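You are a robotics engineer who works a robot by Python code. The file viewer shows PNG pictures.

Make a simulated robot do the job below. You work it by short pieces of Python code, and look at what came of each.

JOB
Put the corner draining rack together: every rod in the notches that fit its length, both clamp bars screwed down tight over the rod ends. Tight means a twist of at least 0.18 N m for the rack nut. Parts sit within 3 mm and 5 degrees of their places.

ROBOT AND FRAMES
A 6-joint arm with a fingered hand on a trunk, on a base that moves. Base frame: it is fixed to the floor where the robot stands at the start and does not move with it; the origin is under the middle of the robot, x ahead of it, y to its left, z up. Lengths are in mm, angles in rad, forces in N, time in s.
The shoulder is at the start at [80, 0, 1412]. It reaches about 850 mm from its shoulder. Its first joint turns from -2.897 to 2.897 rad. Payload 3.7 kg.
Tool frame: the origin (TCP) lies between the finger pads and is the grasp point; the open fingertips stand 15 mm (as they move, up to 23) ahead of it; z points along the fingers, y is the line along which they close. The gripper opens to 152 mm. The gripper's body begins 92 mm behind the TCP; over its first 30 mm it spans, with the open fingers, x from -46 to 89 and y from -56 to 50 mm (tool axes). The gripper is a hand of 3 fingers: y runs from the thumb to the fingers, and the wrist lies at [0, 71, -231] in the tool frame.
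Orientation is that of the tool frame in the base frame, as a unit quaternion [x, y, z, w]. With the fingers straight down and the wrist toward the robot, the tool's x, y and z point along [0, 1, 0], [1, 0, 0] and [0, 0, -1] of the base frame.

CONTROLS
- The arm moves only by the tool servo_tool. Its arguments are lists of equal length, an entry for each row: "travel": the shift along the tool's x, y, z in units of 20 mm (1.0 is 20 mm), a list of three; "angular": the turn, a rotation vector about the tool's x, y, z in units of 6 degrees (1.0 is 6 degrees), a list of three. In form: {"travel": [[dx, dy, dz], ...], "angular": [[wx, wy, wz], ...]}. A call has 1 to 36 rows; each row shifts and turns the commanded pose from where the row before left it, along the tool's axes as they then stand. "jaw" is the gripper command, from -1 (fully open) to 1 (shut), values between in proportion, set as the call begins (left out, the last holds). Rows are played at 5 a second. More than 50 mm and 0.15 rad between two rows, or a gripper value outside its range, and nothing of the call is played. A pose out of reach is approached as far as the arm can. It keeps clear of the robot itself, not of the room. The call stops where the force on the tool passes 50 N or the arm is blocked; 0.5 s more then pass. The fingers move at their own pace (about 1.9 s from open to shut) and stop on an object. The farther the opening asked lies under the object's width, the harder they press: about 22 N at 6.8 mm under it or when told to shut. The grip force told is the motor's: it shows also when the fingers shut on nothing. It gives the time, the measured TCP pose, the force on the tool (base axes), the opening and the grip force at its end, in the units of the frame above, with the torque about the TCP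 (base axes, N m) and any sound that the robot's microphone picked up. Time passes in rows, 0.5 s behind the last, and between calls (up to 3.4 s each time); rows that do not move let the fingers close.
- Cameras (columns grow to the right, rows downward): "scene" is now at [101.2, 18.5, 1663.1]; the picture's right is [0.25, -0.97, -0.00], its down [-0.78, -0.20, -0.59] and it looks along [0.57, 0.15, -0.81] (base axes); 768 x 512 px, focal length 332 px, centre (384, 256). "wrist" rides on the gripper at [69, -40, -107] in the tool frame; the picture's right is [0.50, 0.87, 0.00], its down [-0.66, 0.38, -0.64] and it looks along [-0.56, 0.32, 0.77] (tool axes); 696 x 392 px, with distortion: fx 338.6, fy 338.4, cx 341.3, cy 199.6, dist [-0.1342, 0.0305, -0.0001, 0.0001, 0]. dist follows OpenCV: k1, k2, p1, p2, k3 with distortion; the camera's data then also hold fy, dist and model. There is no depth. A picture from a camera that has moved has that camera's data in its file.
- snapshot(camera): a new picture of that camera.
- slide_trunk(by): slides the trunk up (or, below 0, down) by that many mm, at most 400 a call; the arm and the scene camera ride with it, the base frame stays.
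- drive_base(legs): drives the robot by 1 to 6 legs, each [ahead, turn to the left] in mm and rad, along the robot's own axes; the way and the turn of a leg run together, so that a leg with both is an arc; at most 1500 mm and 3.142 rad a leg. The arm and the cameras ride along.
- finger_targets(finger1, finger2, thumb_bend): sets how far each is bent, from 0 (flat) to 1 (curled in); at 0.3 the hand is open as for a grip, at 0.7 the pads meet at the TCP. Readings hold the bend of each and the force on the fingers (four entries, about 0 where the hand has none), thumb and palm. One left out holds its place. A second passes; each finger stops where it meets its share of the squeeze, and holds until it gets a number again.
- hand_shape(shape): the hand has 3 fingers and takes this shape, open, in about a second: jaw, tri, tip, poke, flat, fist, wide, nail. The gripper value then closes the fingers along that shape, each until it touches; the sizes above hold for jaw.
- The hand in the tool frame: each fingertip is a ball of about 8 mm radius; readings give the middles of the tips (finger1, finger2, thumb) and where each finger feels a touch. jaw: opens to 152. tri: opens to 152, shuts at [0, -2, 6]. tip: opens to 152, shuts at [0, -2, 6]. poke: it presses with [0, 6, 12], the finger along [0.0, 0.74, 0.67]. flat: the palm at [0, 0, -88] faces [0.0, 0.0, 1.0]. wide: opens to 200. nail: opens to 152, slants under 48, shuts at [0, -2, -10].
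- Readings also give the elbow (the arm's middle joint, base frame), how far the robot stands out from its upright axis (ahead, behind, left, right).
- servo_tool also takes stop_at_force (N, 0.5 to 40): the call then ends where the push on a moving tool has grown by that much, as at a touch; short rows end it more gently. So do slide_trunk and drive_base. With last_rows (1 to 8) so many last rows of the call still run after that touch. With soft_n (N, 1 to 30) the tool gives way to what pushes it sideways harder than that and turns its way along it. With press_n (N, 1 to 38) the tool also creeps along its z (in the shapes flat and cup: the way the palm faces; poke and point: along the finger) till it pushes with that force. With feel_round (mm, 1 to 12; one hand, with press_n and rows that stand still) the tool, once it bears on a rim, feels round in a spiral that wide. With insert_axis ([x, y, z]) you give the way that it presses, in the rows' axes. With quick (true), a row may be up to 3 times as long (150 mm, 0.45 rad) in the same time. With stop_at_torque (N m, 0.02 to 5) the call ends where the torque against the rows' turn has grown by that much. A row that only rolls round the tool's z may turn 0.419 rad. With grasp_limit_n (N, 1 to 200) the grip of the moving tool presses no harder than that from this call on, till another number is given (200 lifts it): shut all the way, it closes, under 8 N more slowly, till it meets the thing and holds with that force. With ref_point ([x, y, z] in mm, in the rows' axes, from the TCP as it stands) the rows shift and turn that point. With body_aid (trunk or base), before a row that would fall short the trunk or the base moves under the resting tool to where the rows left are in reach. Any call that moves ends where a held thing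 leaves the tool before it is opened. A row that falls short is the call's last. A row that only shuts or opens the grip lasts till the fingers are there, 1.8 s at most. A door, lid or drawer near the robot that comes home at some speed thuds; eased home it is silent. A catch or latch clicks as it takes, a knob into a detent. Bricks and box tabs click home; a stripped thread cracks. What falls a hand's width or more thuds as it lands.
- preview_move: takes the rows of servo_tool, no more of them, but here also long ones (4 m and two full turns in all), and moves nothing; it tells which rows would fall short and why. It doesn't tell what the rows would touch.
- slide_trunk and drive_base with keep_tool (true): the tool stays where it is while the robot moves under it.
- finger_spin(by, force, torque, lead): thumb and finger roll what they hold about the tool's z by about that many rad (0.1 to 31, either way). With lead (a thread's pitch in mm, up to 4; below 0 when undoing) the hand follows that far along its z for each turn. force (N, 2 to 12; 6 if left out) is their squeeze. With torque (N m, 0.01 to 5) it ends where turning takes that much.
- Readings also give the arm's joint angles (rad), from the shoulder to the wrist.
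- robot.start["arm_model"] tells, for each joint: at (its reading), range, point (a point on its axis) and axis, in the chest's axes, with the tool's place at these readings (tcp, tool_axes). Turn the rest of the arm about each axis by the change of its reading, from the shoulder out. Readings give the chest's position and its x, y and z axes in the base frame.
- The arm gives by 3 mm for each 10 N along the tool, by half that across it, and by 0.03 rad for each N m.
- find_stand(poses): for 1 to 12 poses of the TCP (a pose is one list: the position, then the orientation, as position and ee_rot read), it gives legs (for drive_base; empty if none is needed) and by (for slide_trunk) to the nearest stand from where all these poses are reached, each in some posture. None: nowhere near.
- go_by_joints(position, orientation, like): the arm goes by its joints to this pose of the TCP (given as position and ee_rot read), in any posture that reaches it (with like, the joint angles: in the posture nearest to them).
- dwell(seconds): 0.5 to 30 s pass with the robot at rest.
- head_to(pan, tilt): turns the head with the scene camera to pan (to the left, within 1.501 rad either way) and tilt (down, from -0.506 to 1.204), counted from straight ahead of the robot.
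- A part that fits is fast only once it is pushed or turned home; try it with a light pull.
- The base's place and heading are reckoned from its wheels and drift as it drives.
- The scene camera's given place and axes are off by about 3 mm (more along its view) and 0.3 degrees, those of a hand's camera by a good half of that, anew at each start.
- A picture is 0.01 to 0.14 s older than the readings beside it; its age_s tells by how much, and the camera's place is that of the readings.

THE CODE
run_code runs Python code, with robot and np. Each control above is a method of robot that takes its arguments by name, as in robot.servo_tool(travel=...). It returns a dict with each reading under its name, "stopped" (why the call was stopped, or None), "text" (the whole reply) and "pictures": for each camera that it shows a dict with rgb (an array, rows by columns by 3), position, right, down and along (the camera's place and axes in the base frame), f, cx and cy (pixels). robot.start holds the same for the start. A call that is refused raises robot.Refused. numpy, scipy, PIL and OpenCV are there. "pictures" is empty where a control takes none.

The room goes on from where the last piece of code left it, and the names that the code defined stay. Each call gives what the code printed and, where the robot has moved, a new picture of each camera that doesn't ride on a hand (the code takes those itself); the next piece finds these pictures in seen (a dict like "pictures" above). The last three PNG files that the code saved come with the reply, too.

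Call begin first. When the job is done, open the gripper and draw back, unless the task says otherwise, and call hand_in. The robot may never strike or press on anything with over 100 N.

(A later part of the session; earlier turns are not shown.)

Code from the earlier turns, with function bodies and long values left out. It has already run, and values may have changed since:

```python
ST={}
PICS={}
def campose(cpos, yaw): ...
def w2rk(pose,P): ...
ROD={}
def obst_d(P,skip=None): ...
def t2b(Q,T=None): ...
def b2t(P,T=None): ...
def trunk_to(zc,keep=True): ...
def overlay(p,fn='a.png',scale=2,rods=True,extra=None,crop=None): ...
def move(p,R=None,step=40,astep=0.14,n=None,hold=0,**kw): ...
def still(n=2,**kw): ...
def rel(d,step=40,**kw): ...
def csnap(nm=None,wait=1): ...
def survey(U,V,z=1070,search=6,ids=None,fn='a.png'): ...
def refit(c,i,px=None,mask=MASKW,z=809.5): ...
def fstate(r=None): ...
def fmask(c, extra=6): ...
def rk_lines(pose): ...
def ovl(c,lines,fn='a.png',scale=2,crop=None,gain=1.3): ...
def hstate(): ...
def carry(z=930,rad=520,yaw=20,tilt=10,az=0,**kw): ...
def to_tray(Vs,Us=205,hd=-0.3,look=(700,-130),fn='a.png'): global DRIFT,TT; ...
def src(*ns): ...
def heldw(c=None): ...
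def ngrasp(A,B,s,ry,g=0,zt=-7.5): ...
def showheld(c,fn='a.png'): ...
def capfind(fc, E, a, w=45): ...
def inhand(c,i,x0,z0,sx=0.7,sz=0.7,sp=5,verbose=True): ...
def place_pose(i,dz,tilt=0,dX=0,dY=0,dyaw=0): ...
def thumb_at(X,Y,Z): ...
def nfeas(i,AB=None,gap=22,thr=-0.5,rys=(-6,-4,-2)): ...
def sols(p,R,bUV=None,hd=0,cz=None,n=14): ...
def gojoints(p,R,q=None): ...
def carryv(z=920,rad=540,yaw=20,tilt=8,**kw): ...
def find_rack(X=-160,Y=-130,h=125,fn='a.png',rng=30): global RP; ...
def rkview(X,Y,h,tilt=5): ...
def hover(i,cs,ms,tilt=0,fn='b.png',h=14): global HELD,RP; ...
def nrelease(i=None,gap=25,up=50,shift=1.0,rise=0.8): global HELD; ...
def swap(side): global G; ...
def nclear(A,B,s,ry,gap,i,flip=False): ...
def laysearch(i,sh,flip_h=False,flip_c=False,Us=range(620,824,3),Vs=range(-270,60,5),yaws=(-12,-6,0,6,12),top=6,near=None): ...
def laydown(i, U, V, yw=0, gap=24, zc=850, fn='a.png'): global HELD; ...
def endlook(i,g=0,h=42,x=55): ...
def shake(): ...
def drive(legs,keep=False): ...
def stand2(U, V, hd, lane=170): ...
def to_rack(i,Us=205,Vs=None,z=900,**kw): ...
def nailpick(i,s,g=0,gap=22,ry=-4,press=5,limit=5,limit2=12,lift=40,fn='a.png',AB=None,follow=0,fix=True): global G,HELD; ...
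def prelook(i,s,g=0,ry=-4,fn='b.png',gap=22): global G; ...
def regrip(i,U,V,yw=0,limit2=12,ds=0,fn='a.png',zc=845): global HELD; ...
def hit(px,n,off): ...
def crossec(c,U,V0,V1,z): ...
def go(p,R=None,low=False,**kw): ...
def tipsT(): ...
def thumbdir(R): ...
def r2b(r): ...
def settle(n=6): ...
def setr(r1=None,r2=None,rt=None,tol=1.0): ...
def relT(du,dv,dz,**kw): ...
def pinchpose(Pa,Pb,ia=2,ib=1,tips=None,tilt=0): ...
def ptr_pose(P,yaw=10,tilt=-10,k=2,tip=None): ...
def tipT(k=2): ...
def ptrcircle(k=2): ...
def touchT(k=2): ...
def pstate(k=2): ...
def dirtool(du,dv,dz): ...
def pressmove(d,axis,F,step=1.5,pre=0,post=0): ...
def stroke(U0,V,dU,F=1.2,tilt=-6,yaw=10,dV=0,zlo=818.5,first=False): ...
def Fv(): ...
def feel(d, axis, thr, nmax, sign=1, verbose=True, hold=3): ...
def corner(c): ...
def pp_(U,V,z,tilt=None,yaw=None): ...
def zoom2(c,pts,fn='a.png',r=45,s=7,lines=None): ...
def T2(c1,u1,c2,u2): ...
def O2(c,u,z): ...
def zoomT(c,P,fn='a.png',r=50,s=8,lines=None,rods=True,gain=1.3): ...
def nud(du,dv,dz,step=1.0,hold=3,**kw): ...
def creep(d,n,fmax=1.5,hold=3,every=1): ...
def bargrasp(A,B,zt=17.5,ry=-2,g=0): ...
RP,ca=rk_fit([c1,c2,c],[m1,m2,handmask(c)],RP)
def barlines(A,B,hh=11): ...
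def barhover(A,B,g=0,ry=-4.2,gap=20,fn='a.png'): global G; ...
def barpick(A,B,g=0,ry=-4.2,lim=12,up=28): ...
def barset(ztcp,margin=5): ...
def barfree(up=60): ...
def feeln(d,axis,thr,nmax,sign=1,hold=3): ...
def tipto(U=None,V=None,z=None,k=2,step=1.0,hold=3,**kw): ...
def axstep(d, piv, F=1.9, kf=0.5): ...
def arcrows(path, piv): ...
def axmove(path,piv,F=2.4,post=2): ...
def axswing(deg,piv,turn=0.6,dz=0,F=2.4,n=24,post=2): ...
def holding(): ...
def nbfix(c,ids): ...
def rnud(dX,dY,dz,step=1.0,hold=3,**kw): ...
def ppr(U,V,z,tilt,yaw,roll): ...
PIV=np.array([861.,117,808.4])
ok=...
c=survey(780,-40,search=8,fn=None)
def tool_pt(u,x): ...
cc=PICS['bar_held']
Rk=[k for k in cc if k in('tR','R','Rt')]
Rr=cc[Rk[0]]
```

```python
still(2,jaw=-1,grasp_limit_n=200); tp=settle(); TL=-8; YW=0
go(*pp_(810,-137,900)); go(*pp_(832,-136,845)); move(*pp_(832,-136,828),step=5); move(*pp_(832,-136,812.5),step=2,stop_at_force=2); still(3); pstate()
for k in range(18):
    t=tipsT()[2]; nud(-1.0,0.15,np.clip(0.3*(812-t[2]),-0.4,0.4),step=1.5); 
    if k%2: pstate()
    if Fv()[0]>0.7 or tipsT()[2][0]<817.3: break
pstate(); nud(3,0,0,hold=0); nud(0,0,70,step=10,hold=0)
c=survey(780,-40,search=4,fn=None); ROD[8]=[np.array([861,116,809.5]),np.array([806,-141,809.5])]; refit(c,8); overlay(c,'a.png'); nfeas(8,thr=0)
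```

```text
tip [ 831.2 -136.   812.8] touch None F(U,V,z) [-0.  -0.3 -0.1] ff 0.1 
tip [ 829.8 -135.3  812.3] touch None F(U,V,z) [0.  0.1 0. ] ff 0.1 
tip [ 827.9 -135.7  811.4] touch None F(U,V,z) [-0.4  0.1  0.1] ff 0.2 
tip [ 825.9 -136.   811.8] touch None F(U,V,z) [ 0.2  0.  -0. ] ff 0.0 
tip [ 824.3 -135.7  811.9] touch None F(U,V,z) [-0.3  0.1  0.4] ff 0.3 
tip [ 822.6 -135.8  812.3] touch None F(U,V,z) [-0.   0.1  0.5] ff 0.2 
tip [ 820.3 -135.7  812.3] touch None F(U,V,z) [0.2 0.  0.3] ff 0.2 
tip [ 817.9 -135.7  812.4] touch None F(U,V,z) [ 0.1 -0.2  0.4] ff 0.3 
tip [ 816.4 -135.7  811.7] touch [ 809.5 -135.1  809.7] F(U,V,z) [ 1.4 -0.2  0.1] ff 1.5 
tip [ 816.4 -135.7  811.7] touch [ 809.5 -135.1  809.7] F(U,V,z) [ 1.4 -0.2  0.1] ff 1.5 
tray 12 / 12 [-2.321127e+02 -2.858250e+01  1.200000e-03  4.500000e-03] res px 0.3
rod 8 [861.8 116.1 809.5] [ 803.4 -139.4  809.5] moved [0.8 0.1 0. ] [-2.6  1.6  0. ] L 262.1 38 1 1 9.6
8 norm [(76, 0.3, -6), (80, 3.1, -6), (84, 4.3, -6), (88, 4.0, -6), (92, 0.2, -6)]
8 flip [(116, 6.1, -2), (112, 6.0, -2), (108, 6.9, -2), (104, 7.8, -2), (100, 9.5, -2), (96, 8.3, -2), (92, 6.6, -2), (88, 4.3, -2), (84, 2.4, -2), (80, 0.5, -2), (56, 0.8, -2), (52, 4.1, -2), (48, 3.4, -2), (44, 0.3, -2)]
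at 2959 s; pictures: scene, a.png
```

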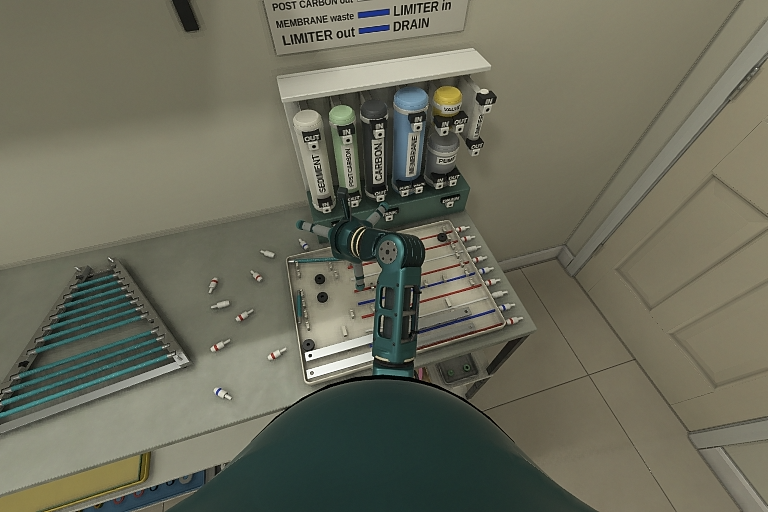

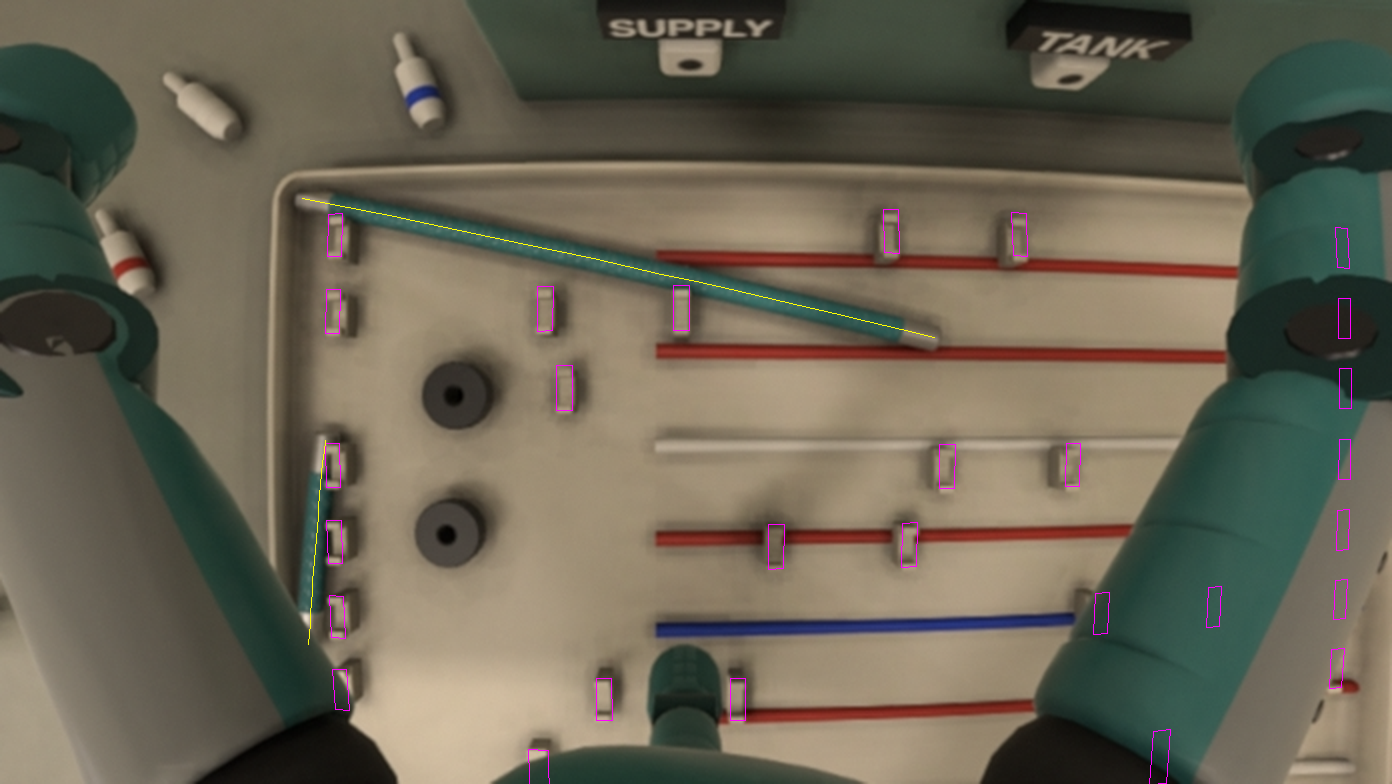

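```python
carry(); trunk_to(1250)
c=to_tray(235,Us=215,hd=-0.35,look=(780,-30),fn=None); refit(c,8)
A,B=[t2b(P) for P in ROD[8]]; p,R=ngrasp(A,B,84,-6,0); print(thumbdir(R),sols(p,R),sols(p+[0,0,80],R),sols(*ngrasp(A,B,214,-6,0)))
```

```text
trunk None [-29.6, 44.2, 1249.1] [484.7, -42.6, 930.5]
stand [210. 230.] -0.352
tray 13 / 16 [-2.375754e+02 -3.303530e+01 -5.100000e-03 -1.766000e-01] res px 0.19
tray 13 / 13 [-2.375788e+02 -3.304230e+01 -5.200000e-03 -1.552000e-01] res px 0.18
base [215. 233.]
rod 8 [861.9 116.3 809.5] [ 803.8 -139.3  809.5] moved [0.  0.2 0. ] [0.3 0.1 0. ] L 262.1 38 1 1 9.5
-13 [([0.22, 0.78, 0.0, 0.92, 0.25, -1.05, 2.75], 0.25)] [([0.22, 0.83, 0.0, 1.14, 0.22, -1.3, 2.82], 0.18)] []
at 2981 s; pictures: scene
```

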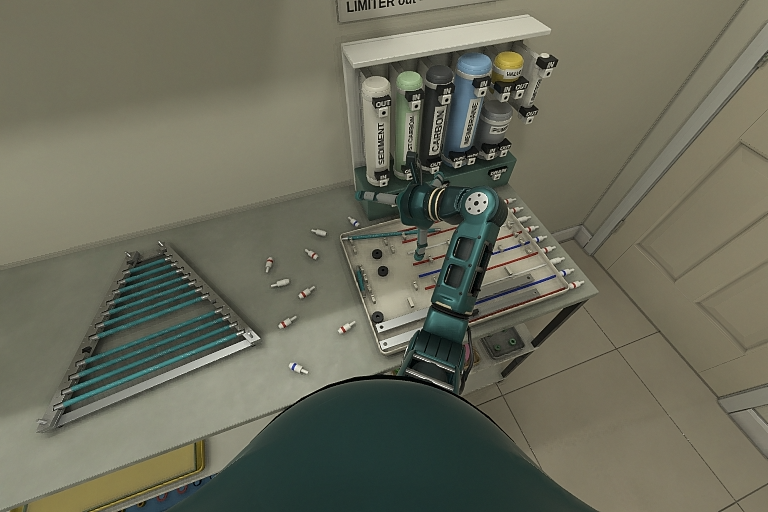

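```python
A0,B0=ROD[8]; a=(B0-A0)/np.linalg.norm(B0-A0)
for sh in (70,84,95,110,125,140):
    A_,B_=A0+a*sh,B0+a*sh; print(sh,'lay',round(nclear(A_,B_,84,-6.5,24,8),1),'centre pick',[(s,round(max(nclear(A_,B_,s,ry,22,8) for ry in(-6,-4,-2)),1)) for s in(-15,0,15)],sols(*ngrasp(t2b(A_),t2b(B_),84,-6,0),cz=1200))
go(*campose(t2b([740,-40,1075]),7)); trunk_to(1200)
prelook(8,84,0,ry=-5.8); print(ST['r']['finger forces'],Fv())
```

```text
70 lay -5.4 centre pick [(-15, np.float64(-7.5)), (0, np.float64(-2.9)), (15, np.float64(4.2))] [([0.34, 0.92, 0.0, 0.83, 0.32, -1.12, 2.64], 0.37)]
84 lay -2.4 centre pick [(-15, np.float64(-3.5)), (0, np.float64(4.1)), (15, np.float64(-6.4))] [([0.36, 0.96, 0.0, 0.75, 0.34, -1.09, 2.6], 0.4)]
95 lay 3.1 centre pick [(-15, np.float64(2.9)), (0, np.float64(-2.5)), (15, np.float64(-4.8))] [([0.38, 0.99, 0.0, 0.68, 0.36, -1.06, 2.57], 0.44)]
110 lay 6.3 centre pick [(-15, np.float64(-2.5)), (0, np.float64(-4.8)), (15, np.float64(9.6))] [([0.4, 1.04, 0.0, 0.56, 0.39, -1.01, 2.51], 0.49)]
125 lay 2.8 centre pick [(-15, np.float64(-4.8)), (0, np.float64(9.6)), (15, np.float64(4.4))] [([0.42, 1.16, 0.0, 0.31, 0.44, -0.89, 2.42], 0.28), ([0.42, 1.22, 0.0, 0.16, 0.47, -0.82, 2.37], 0.13), ([0.42, 1.16, 0.0, 0.31, -2.7, 0.89, -0.72], 0.07)]
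140 lay -4.8 centre pick [(-15, np.float64(9.6)), (0, np.float64(4.4)), (15, np.float64(-4.6))] []
trunk None [-50.5, 226.3, 1199.1] [510.3, 18.6, 943.3]
close fix 4 [-0.46  0.62  0.   -0.  ]
[0.0, 0.0, 0.0, 0.1, 0.0, 0.0] [-0.26496369 -0.28070312  0.22      ]
at 2991 s; pictures: scene, b.png
```

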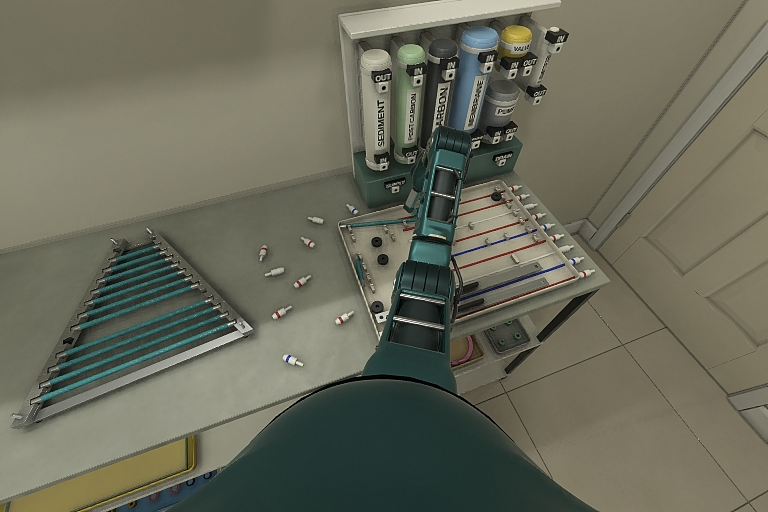

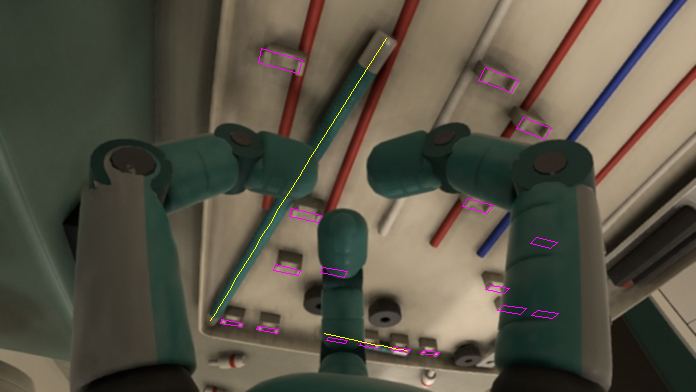

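```python
ok=nailpick(8,84,0,ry=-5.8,limit2=14,lift=22); print(ok); print(b2t(np.array(heldw())).round(1))
```

```text
side fix [0.19 0.49] 34
z 801.9 F [-0.76, 0.15, 3.94] T [0.02, -0.01, -0.05] gap 22.2 ff 0.2 [1.1, 2.2, 0.0, 0.0, 1.7, 0.1] [[16.6, 9.7, -10.9], [-16.6, 9.9, -9.9], [0.1, -18.7, -10.2]] [[17.7, 9.6, -1.8], [-17.3, 10.1, -2.4], [-0.3, -18.4, -2.0]]  []
z 801.9 F [-0.6, 0.22, 5.12] T [-0.04, -0.03, -0.01] gap 8.8 ff 4.7 [8.1, 8.5, 0.0, 0.0, 5.8, 0.0] [[7.9, 3.5, -9.5], [-7.5, 3.7, -9.5], [0.5, -18.1, -10.5]] [[4.3, 2.9, -5.0], [-4.0, 3.1, -5.2], [0.3, -11.8, -8.0]]  []
z 802.2 F [-0.17, 0.29, 3.82] T [0.0, 0.02, 0.0] gap 8.3 ff 5.2 [8.2, 8.6, 0.0, 0.0, 5.7, 0.0] [[7.9, 3.5, -9.5], [-7.5, 3.7, -9.5], [-0.6, -17.2, -9.8]] [[4.4, 3.2, -4.4], [-2.4, 1.8, -4.5], [-0.1, -12.2, -7.8]]  []
z 822.6 F [-0.12, -0.08, -0.27] T [0.0, 0.01, -0.02] gap 7.6 ff 5.0 [5.5, 7.6, 0.0, 0.0, 4.6, 0.0] [[6.8, 4.2, -9.0], [-7.2, 4.1, -9.0], [-0.6, -17.2, -9.8]] [[2.7, 3.1, -4.9], [-3.0, 1.7, -3.7], [-0.3, -11.0, -7.1]]  []
inhand [-212.9   -6.6   12.6] [ 48.   -7.1 -10.8] n 63 w 9.06 ends [-1, 1] res 0.46 [-0.5  2.2  0.9  0.2  0.  -0.1 -0.2]
True
[[ 862.3  113.7  810.3]
 [ 806.2 -141.1  833. ]]
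at 3003 s; pictures: scene, a.png
```

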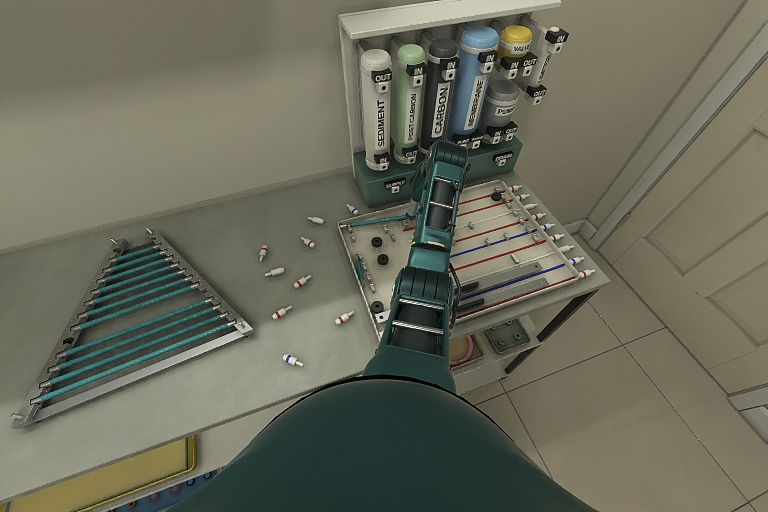

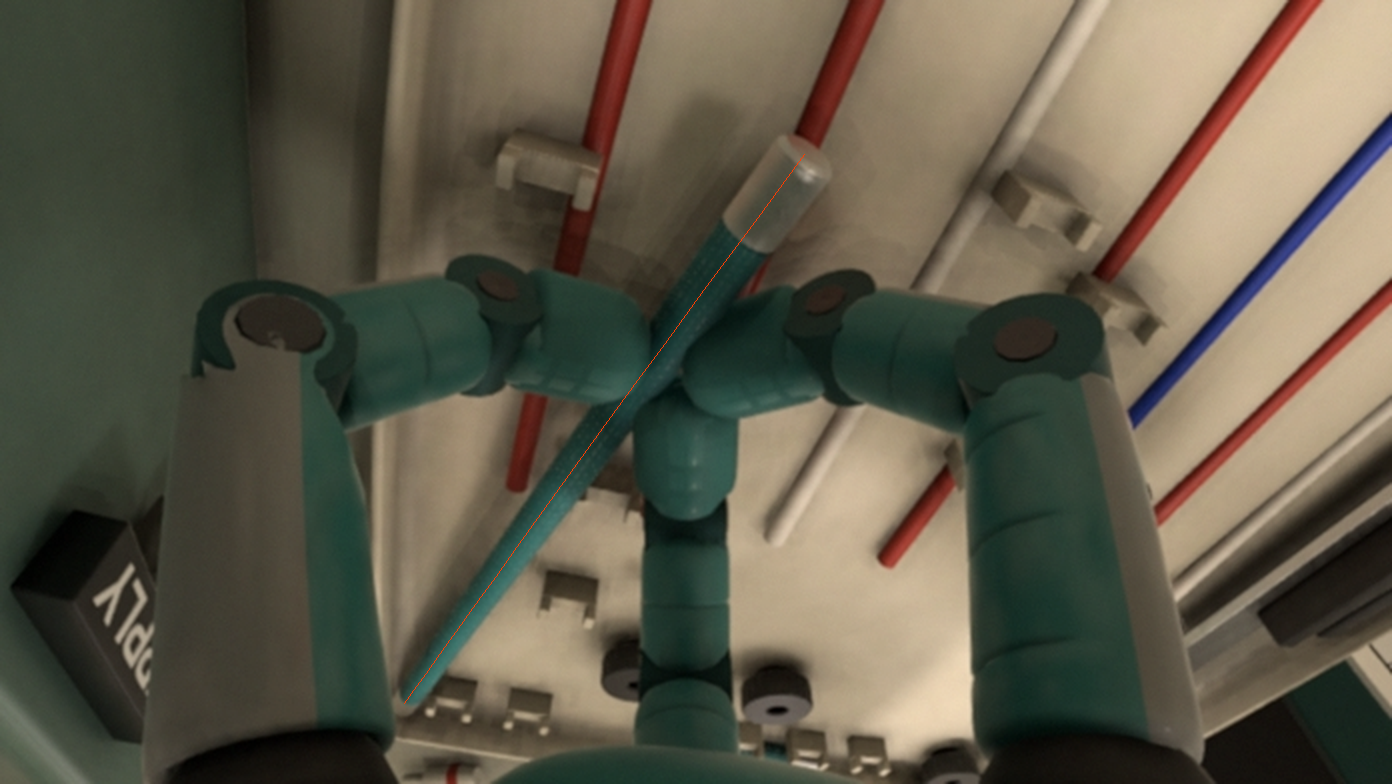

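```python
A0,B0=ROD[8]; a=(B0-A0)/np.linalg.norm(B0-A0); t0=b2t(ST['p'])
for k in range(1,7):
    tgt=t0+a*117*k/6+[min(k,2)*1.0,0,0]; d=tgt-b2t(ST['p']); nud(*d,step=3,hold=2); print(b2t(ST['p']).round(1),Fv().round(1),holding())
    if np.linalg.norm(Fv()[:2])>1.5 or not holding(): break
else:
    nud(0,0,-14,step=2,hold=0); nud(0,0,-9,step=1,hold=0,stop_at_force=2.5); fstate()
    print(nrelease(None,gap=24,up=45,rise=0.5,shift=1.5))
    ROD[8]=[A0+a*117+[2,0,0],B0+a*117+[2,0,0]]
c=csnap(wait=2); refit(c,8,mask=fmask(c,2)); overlay(c,'a.png'); nfeas(8,thr=2)
```

```text
[ 806.5 -111.6  822.1] [-0.4  0.7 -0.4] True
[ 803.3 -131.   822.1] [-0.1  0.3 -0.7] True
[ 798.6 -149.5  822.6] [-0.2  0.2 -0.3] True
[ 794.7 -169.2  822.5] [ 0.5  0.1 -0.9] True
[ 789.8 -187.7  822.5] [ 0.1  0.2 -0.5] True
[ 785.8 -206.7  822.4] [ 0.1  0.  -1.2] True
z 803.3 F [0.8, -0.3, 0.0] T [0.0, -0.02, 0.0] gap 6.1 ff 13.8 [0.0, 0.1, 0.1, 0.0, 16.0, 0.1] [[6.2, 2.4, -9.5], [-6.1, 2.8, -10.3], [-0.6, -17.2, -9.8]] [None, None, [0.4, -12.3, -6.3]] stopped in row 8: the force on the tool changed by as much as was asked; the commanded pose now lies on the row's line, as far along as the tool got ["stopped in row 8: the force on the tool changed by as much as was asked; the commanded pose now lies on the row's line, as far along as the tool got"]
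z 804.6 F [-0.07, 0.34, 0.48] T [-0.01, 0.01, 0.0] gap 23.7 ff 0.1 [0.0, 0.0, 0.0, 0.1, 0.0, 0.0] [[16.4, 9.4, -10.1], [-17.9, 9.9, -9.7], [0.1, -19.9, -10.1]] None  []
True
rod 8 [836.6   1.5 809.5] [ 780.2 -254.2  809.5] moved [-1.3 -0.6 -0. ] [ 0.4 -0.8 -0. ] L 262.8 18 0 1 9.3
8 norm [(-36, 2.5, -6), (-32, 3.1, -6), (-28, 2.8, -6), (4, 5.9, -6), (8, 9.8, -6), (12, 10.6, -6), (16, 9.1, -4), (20, 6.3, -2), (24, 3.1, -4), (52, 3.7, -2), (56, 6.2, -2), (60, 8.1, -2), (64, 10.2, -2), (68, 10.1, -2), (72, 10.4, -2), (76, 11.1, -2), (80, 12.6, -2), (84, 12.3, -2), (88, 10.2, -2), (92, 8.4, -2), (96, 6.2, -2), (100, 4.3, -2), (104, 2.4, -2)]
8 flip [(116, 6.6, -2), (112, 8.3, -2), (108, 10.4, -2), (104, 12.9, -2), (100, 12.3, -4), (96, 8.9, -6), (92, 5.2, -6), (60, 4.8, -6), (56, 8.6, -2), (52, 12.6, -2), (48, 10.6, -6), (44, 7.5, -6), (40, 4.0, -6), (4, 2.1, -2), (0, 4.0, -2), (-4, 3.8, -2), (-8, 4.6, -2), (-12, 6.1, -2), (-16, 7.7, -2), (-20, 7.3, -2), (-24, 5.3, -2), (-28, 3.2, -2), (-64, 3.0, -2), (-68, 2.8, -2)]
at 3025 s; pictures: scene, a.png
```

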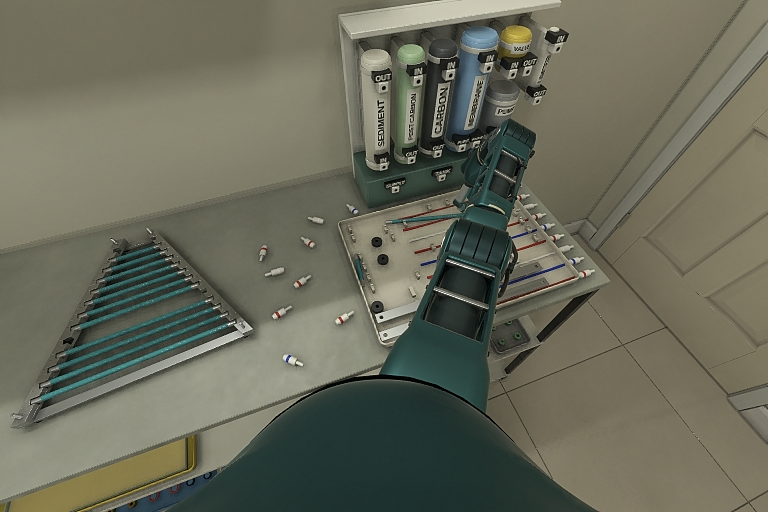

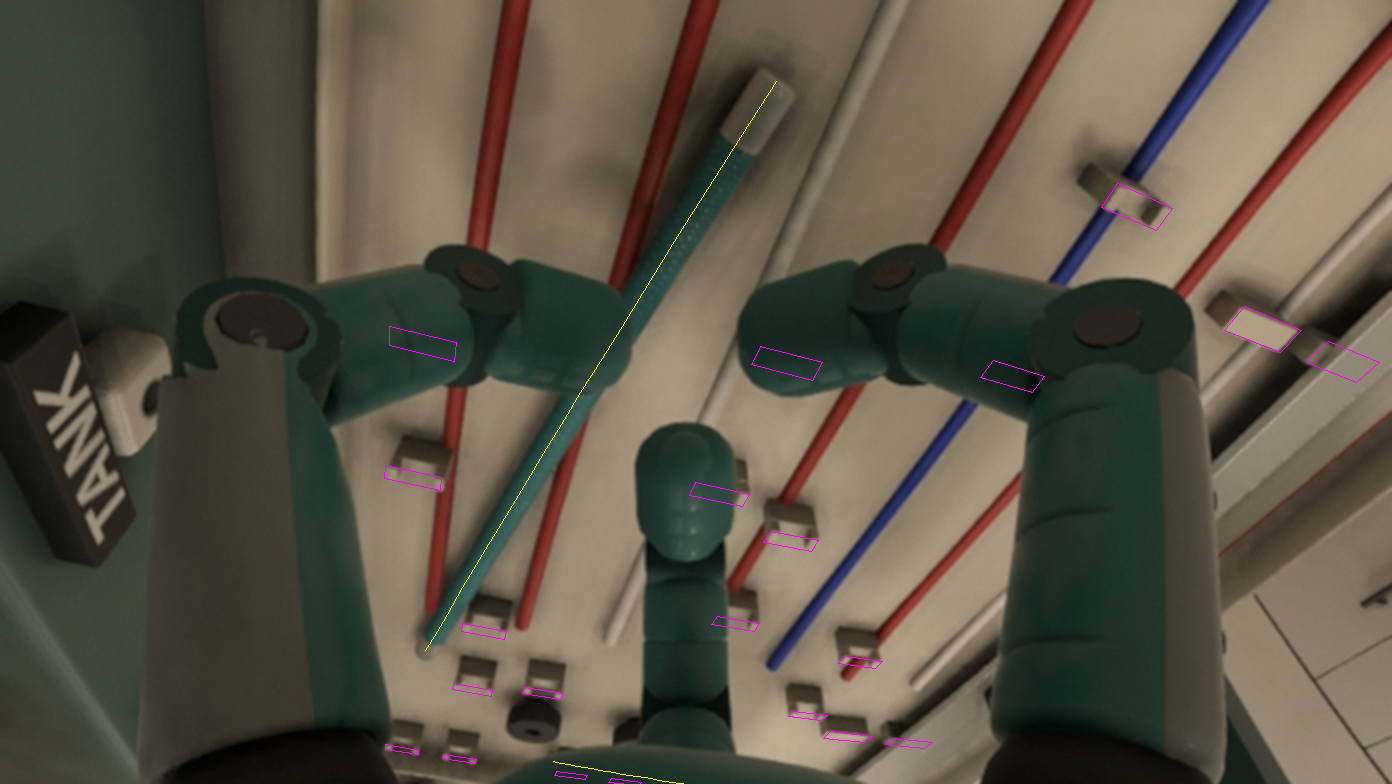

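```python
prelook(8,7,0,ry=-5,fn=None)
ok=nailpick(8,7,0,ry=-5,limit2=12); print(ok)
```

```text
close fix 3 [ 0.49  0.01  0.   -0.4 ]
side fix [-0.72  0.22] 41
z 801.8 F [-0.41, 0.28, 4.08] T [-0.02, 0.01, 0.0] gap 21.5 ff 0.1 [1.6, 1.7, 0.0, 0.0, 1.7, 0.0] [[15.8, 9.7, -10.2], [-16.0, 9.6, -10.0], [0.8, -19.8, -10.2]] [[15.9, 10.0, -2.1], [-16.0, 9.8, -1.7], [0.1, -18.2, -1.8]]  []
z 801.5 F [-0.92, 0.32, 5.25] T [-0.01, -0.03, 0.02] gap 9.3 ff 5.1 [6.7, 7.2, 0.1, 0.1, 6.6, 0.0] [[8.2, 4.3, -9.9], [-6.7, 3.7, -9.8], [0.0, -16.9, -10.5]] [[3.9, 2.1, -6.9], [-4.3, 2.1, -5.5], [0.5, -11.9, -7.7]]  []
z 801.4 F [0.32, 0.09, 3.79] T [0.0, -0.02, 0.0] gap 9.3 ff 5.2 [6.7, 7.7, 0.1, 0.0, 8.4, 0.0] [[8.2, 4.3, -9.9], [-6.7, 3.7, -9.8], [0.0, -16.9, -10.5]] [[4.5, 1.4, -6.0], [-3.8, 0.7, -6.6], [0.3, -12.1, -8.4]]  []
z 840.3 F [0.24, 0.09, -0.73] T [0.02, -0.02, -0.01] gap 8.8 ff 5.0 [5.8, 7.0, 0.1, 0.0, 6.2, 0.0] [[8.2, 4.3, -9.9], [-6.7, 3.7, -9.8], [0.0, -16.9, -10.5]] [[4.3, 2.2, -5.8], [-4.0, 0.3, -5.7], [0.3, -12.3, -7.2]]  []
inhand [-138.2   -6.8   -5.4] [123.7  -6.1  -8.1] n 51 w 9.07 ends [-1] res 0.23 [ 0.   0.   0.1 -0.  -0.1 -0. ]
True
at 3041 s; pictures: scene, a.png
```

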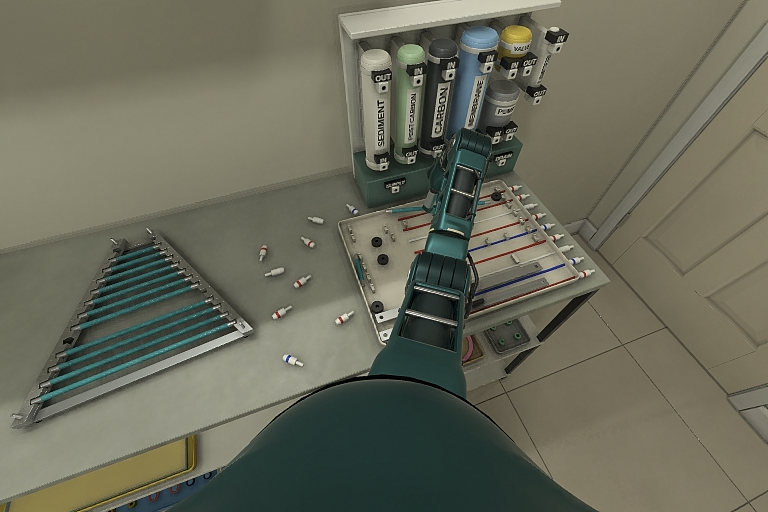

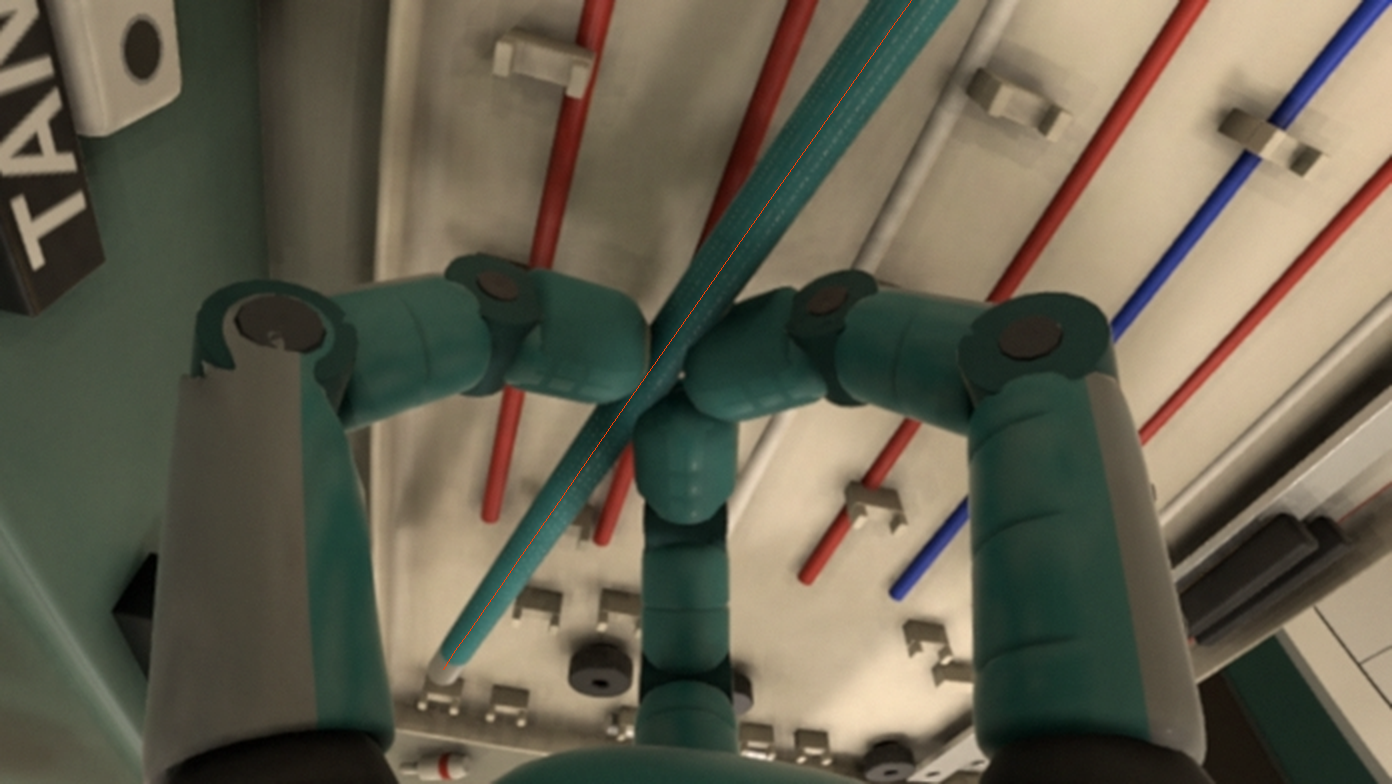

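```python
a=np.array([np.sin(np.radians(3)),-np.cos(np.radians(3)),0]); C=np.array([647,-150,809.5]); A_,B_=C-a*131,C+a*131
print((obst_d(A_+(B_-A_)*np.linspace(0,1,90)[:,None],8).min()-5).round(1),nclear(A_,B_,7,-6.5,24,8),nclear(A_,B_,0,-6.5,24,8))
nud(-60,0,12,step=10,hold=0); trunk_to(1290); assert holding()
regrip(8,647,-150,3,limit2=12,ds=-7)
for k in range(3):
    if ST['r']['finger_force']>7.5: break
    regrip(8,647,-150,3,limit2=12)
shake()
```

```text
7.1 9.875548210710008 9.5091965170094
trunk None [-50.1, 228.2, 1289.3] [514.8, -72.6, 850.4]
z 802.6 F [-0.07, 0.37, 4.54] T [0.01, -0.01, 0.0] gap 22.5 ff 0.0 [1.5, 2.3, 0.0, 0.1, 2.4, 0.0] [[16.7, 9.9, -9.8], [-17.4, 9.7, -9.8], [-0.5, -19.6, -9.7]] [[16.7, 10.2, -3.1], [-17.4, 10.0, -1.7], [-1.2, -18.5, -2.2]]  []
z 802.4 F [-0.7, -0.27, 4.92] T [0.0, -0.04, -0.01] gap 9.0 ff 5.7 [7.4, 6.3, 0.0, 0.0, 6.6, 0.0] [[7.2, 3.1, -10.3], [-8.1, 3.6, -10.2], [0.6, -16.6, -9.5]] [[4.0, 2.1, -5.9], [-3.9, 2.6, -5.9], [-0.1, -12.1, -6.7]]  []
z 802.6 F [-0.68, -0.59, 3.69] T [0.02, -0.07, 0.0] gap 8.5 ff 5.1 [7.9, 8.0, 0.0, 0.0, 10.3, 0.0] [[7.2, 3.1, -10.3], [-6.6, 4.3, -12.0], [0.6, -16.6, -9.5]] [[3.5, 0.3, -7.1], [-4.6, 0.5, -7.6], [-0.3, -12.0, -6.9]]  []
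z 840.8 F [-0.18, 0.18, -0.78] T [-0.01, 0.0, 0.01] gap 8.3 ff 12.2 [11.7, 13.0, 0.0, 0.0, 12.7, 0.1] [[6.3, 3.8, -12.1], [-6.5, 4.1, -10.6], [0.6, -16.6, -9.5]] [[2.5, -0.7, -8.5], [-3.0, -1.3, -7.0], [-0.2, -12.2, -8.1]]  []
inhand [-131.1   -6.8   -9.6] [130.7  -6.8  -4. ] n 49 w 9.26 ends [-1] res 0.15 [ 0.  -0.  -0.2  0.1 -0.   0. ]
z 840.3 F [-0.13, 0.21, -0.71] T [0.0, 0.04, 0.04] gap 8.3 ff 12.0 [11.9, 13.3, 0.1, 0.0, 13.0, 0.1] [[6.3, 3.8, -12.1], [-6.5, 4.1, -10.6], [0.6, -16.6, -9.5]] [[3.1, 0.4, -8.5], [-3.7, -1.0, -6.8], [0.4, -11.9, -7.5]]  []
at 3065 s; pictures: scene, a.png
```

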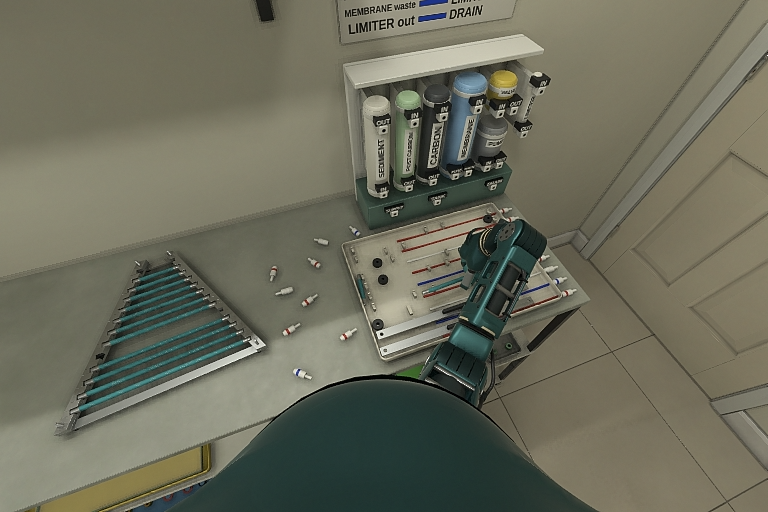

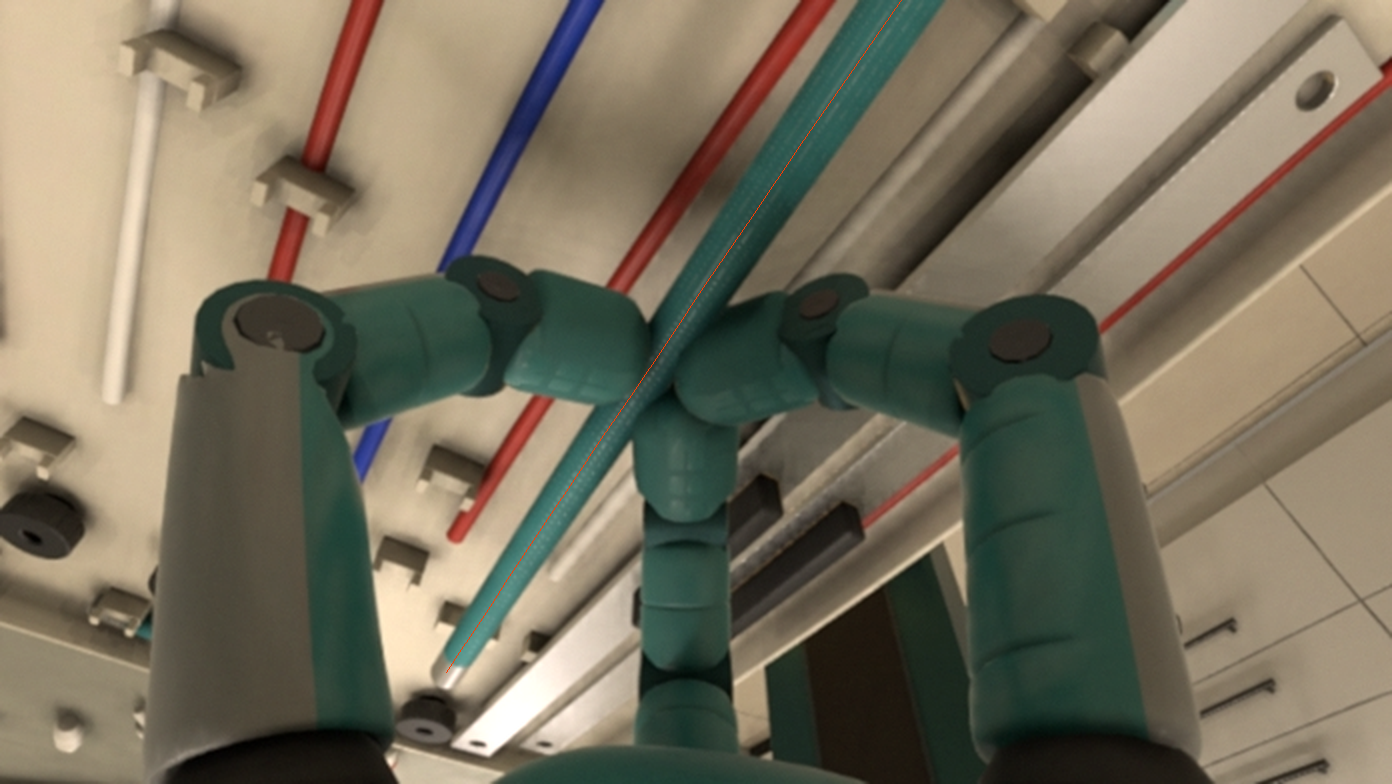

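```python
rel([0,0,30],step=8); ROD.pop(8)
c1,m1=to_rack(8,200,715,X=-180,Y=-150,fn=None)
c2,m2=rkview(-190,-90,85,5)
c=hover(8,[c1,c2],[m1,m2],0); o=nbfix(c,[5,6,7,9,10,11])
```

```text
stand [199. 708.] -0.128 hand [491. 607. 900.]
z 900.6 F [-0.5, -0.2, -0.5] T [-0.02, 0.01, 0.03] gap 8.4 ff 11.8 [13.2, 14.0, 0.0, 0.0, 14.2, 0.0] [[6.3, 3.8, -12.1], [-6.5, 4.1, -10.6], [-0.7, -16.8, -11.4]] [[3.0, -0.3, -7.0], [-2.6, 0.8, -7.0], [0.1, -12.0, -9.3]]  []
rack [634.1175, 674.428, 0.2244, 826.7753] d [0.19, 0.833, 0.003, -0.394] [18] res 0.06
score 4.4
inhand [-131.1   -7.1  -10.4] [130.7  -6.4  -3.2] n 47 w 9.44 ends [-1] res 0.17 [ 0.  -0.  -0.2 -0.  -0.1  0. ]
z 866.0 F [-0.05, 0.17, -0.52] T [0.01, -0.01, 0.01] gap 8.4 ff 12.0 [13.1, 13.9, 0.0, 0.0, 14.5, 0.1] [[6.3, 3.8, -12.1], [-6.5, 4.1, -10.6], [-0.7, -16.8, -11.4]] [[3.2, -0.2, -7.2], [-2.6, -0.1, -7.2], [-0.1, -12.3, -8.0]]  []
inhand [-131.1   -7.2  -10.4] [130.7  -6.   -3.2] n 17 w 9.19 ends [-1] res 0.11 [ 0.  -0.  -0.2 -0.1 -0.1  0. ]
z 834.2 F [-0.02, 0.01, -0.68] T [-0.02, 0.03, 0.01] gap 8.5 ff 12.2 [13.1, 14.0, 0.1, 0.0, 14.7, 0.0] [[6.3, 3.8, -12.1], [-6.5, 4.1, -10.6], [-0.7, -16.8, -11.4]] [[3.3, 0.3, -6.3], [-3.5, 0.4, -6.9], [0.7, -12.0, -8.3]]  []
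inhand [-131.1   -7.2  -10.4] [130.7  -6.3  -3.2] n 46 w 9.76 ends [-1] res 0.31 [ 0.   0.  -0.2  0.1 -0.1 -0. ]
rack [633.3669, 674.2351, 0.2259, 826.9733] d [-0.751, -0.193, 0.001, 0.198] [17, 13, 2, 2] res 0.03
[[-199.1, 132.0, 13.4], [-199.3, -129.9, 13.6]] F [-0.02, 0.01, -0.68] T [-0.02, 0.03, 0.01] ff 12.2   []
5 [-123.7   98.3   -4.5] [-124.8  -98.2   -4.5] 18 [ 0.59 -0.31]
6 [-149.6  109.1   -4.5] [-150.  -109.1   -4.5] 8 [-0.01 -0.1 ]
7 [-174.4  120.    -4.5] [-175.1 -120.    -4.5] 8 [ 0.03 -0.15]
9 [-224.3  142.3   -4.5] [-224.7 -141.9   -4.5] 15 [ 0.22 -0.08]
10 [-248.6  152.8   -4.5] [-248.8 -152.8   -4.5] 11 [ 0.99 -0.05]
11 [-273.5  163.7   -4.5] [-272.9 -163.7   -4.5] 14 [1.45 0.1 ]
at 3113 s; pictures: scene, b.png
```

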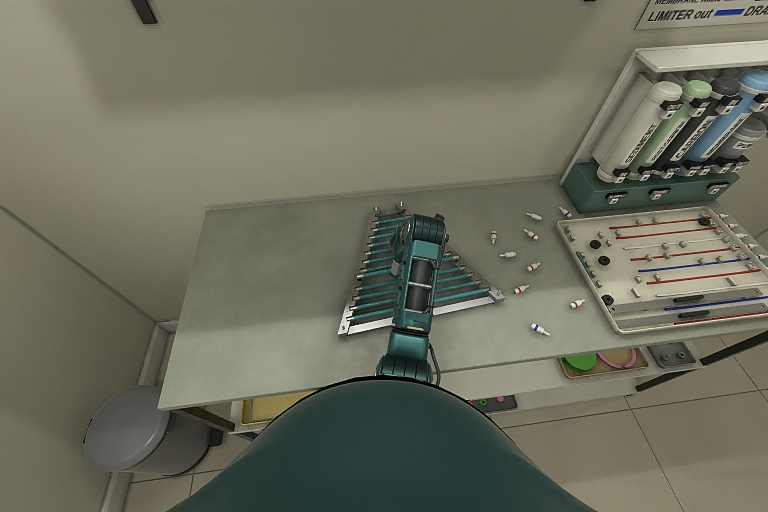

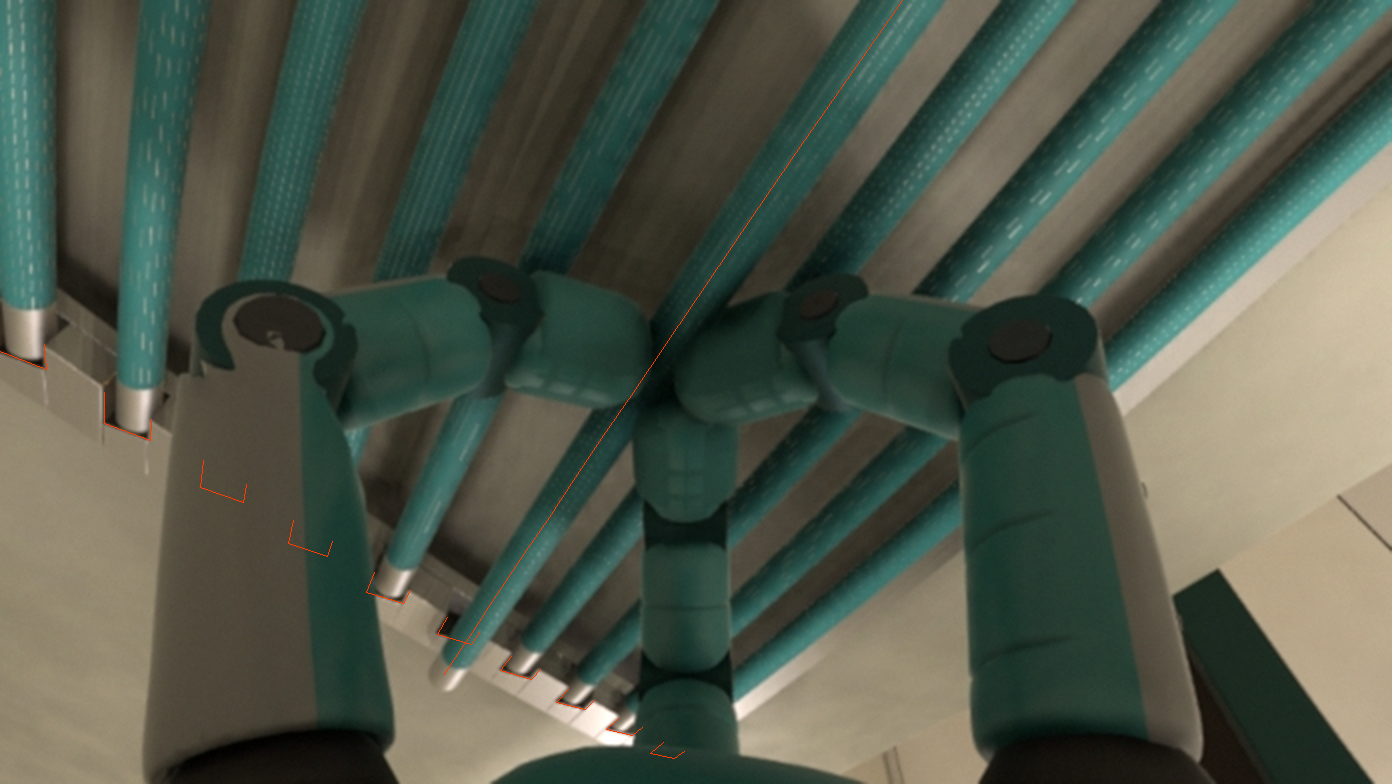

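```python
p,R=place_pose(8,8,-1,0.2,0); move(p,R,hold=3); hstate()
for k in range(16):
    h=w2rk(RP,np.array(heldw())); rnud(0.3*(-199.6-h[:,0].mean()),0.3*(0-h[:,1].mean()),-0.8,step=2,hold=3); hstate()
    if Fv()[2]>0.3: break
fstate(); c=csnap(wait=0); HELD=inhand(c,8,ST['x0'],ST['z0'],sp=10); hstate()
zoom2(c,[heldw(c)[0]],lines=rk_lines(RP))
```

```text
[[-199.7, 130.9, 7.7], [-199.8, -131.0, 7.6]] F [0.02, -0.42, -0.55] T [-0.01, 0.01, 0.01] ff 11.4   []
[[-199.7, 130.9, 6.8], [-199.9, -131.0, 6.6]] F [0.13, 0.21, -0.96] T [0.0, 0.01, -0.01] ff 12.2   []
[[-199.6, 130.6, 6.1], [-199.8, -131.3, 5.9]] F [0.16, -0.21, -0.35] T [0.0, -0.04, -0.02] ff 11.7   []
[[-199.6, 130.4, 5.4], [-199.7, -131.5, 5.2]] F [0.3, -0.02, -0.44] T [0.03, -0.02, 0.01] ff 11.9   []
[[-199.5, 130.6, 4.8], [-199.6, -131.3, 4.6]] F [0.38, 0.22, -0.56] T [-0.01, -0.01, 0.02] ff 12.0   []
[[-199.4, 130.7, 4.3], [-199.5, -131.2, 4.1]] F [0.54, -1.05, -0.68] T [0.03, 0.03, -0.01] ff 11.8   []
[[-199.2, 130.5, 3.2], [-199.4, -131.4, 3.0]] F [0.24, -0.81, -0.55] T [0.08, -0.02, -0.05] ff 12.4   []
[[-199.2, 130.4, 2.6], [-199.3, -131.5, 2.4]] F [0.11, -0.71, -0.59] T [-0.01, 0.03, -0.03] ff 11.3   []
[[-199.1, 130.4, 2.0], [-199.2, -131.5, 1.8]] F [0.31, -2.2, -0.56] T [0.03, 0.05, -0.04] ff 11.7   []
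[[-198.7, 130.9, 1.5], [-199.5, -131.0, 1.3]] F [0.94, -2.97, 1.21] T [0.09, 0.04, -0.05] ff 12.4   []
z 822.2 F [0.94, -2.97, 1.21] T [0.09, 0.04, -0.05] gap 8.5 ff 12.4 [0.1, 16.1, 0.1, 0.1, 15.0, 0.0] [[6.3, 3.8, -12.1], [-6.5, 4.1, -10.6], [-0.7, -16.8, -11.4]] [None, [-3.0, -1.3, -6.8], [-0.8, -12.3, -8.7]]  []
inhand [-131.    -7.1  -12.6] [130.6  -6.2  -1. ] n 42 w 9.88 ends [-1] res 0.18 [ 0.  -0.  -0.3 -0.  -0.1  0. ]
[[-199.1, 131.0, 3.8], [-199.9, -130.9, -0.9]] F [0.94, -2.97, 1.21] T [0.09, 0.04, -0.05] ff 12.4   []
at 3122 s; pictures: scene, a.png
```

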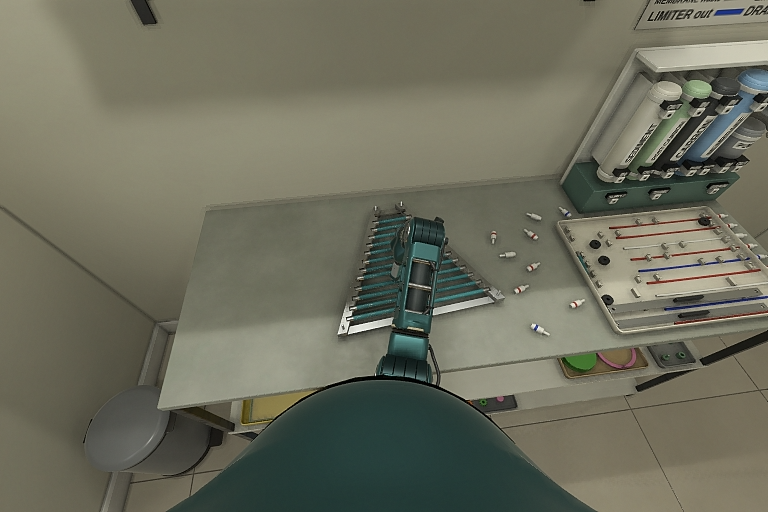

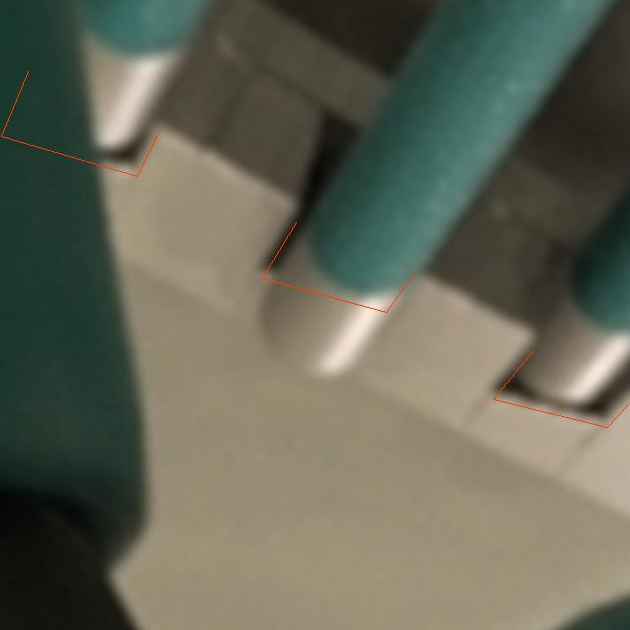

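```python
rnud(0,-1.7,0.5,hold=4); hstate()
for k in range(6):
    F=Fv()
    if F[2]>0.3: break
    rnud(0,np.clip(0.25*F[1],-0.5,0.5),-0.6,hold=3); hstate()
fstate(); c=csnap(wait=0); HELD=inhand(c,8,ST['x0'],ST['z0'],sp=10); hstate()
zoom2(c,[heldw(c)[0]],lines=rk_lines(RP))
```

```text
[[-199.0, 129.3, 4.3], [-199.9, -132.6, -0.4]] F [0.26, -0.7, 0.53] T [0.02, 0.04, -0.02] ff 11.9   []
z 822.7 F [0.26, -0.7, 0.53] T [0.02, 0.04, -0.02] gap 8.5 ff 11.9 [13.1, 14.9, 0.0, 0.0, 15.0, 0.0] [[6.3, 3.8, -12.1], [-6.5, 4.1, -10.6], [-0.7, -16.8, -11.4]] [[3.0, -0.3, -6.8], [-3.2, -0.9, -7.2], [0.3, -12.2, -7.6]]  []
inhand [-131.1   -7.2  -12.5] [130.6  -6.1  -1.2] n 43 w 9.88 ends [-1] res 0.19 [ 0.   0.  -0.2 -0.  -0.1 -0. ]
[[-199.2, 129.7, 4.1], [-200.2, -132.1, -0.4]] F [0.26, -0.7, 0.53] T [0.02, 0.04, -0.02] ff 11.9   []
at 3124 s; pictures: scene, a.png
```

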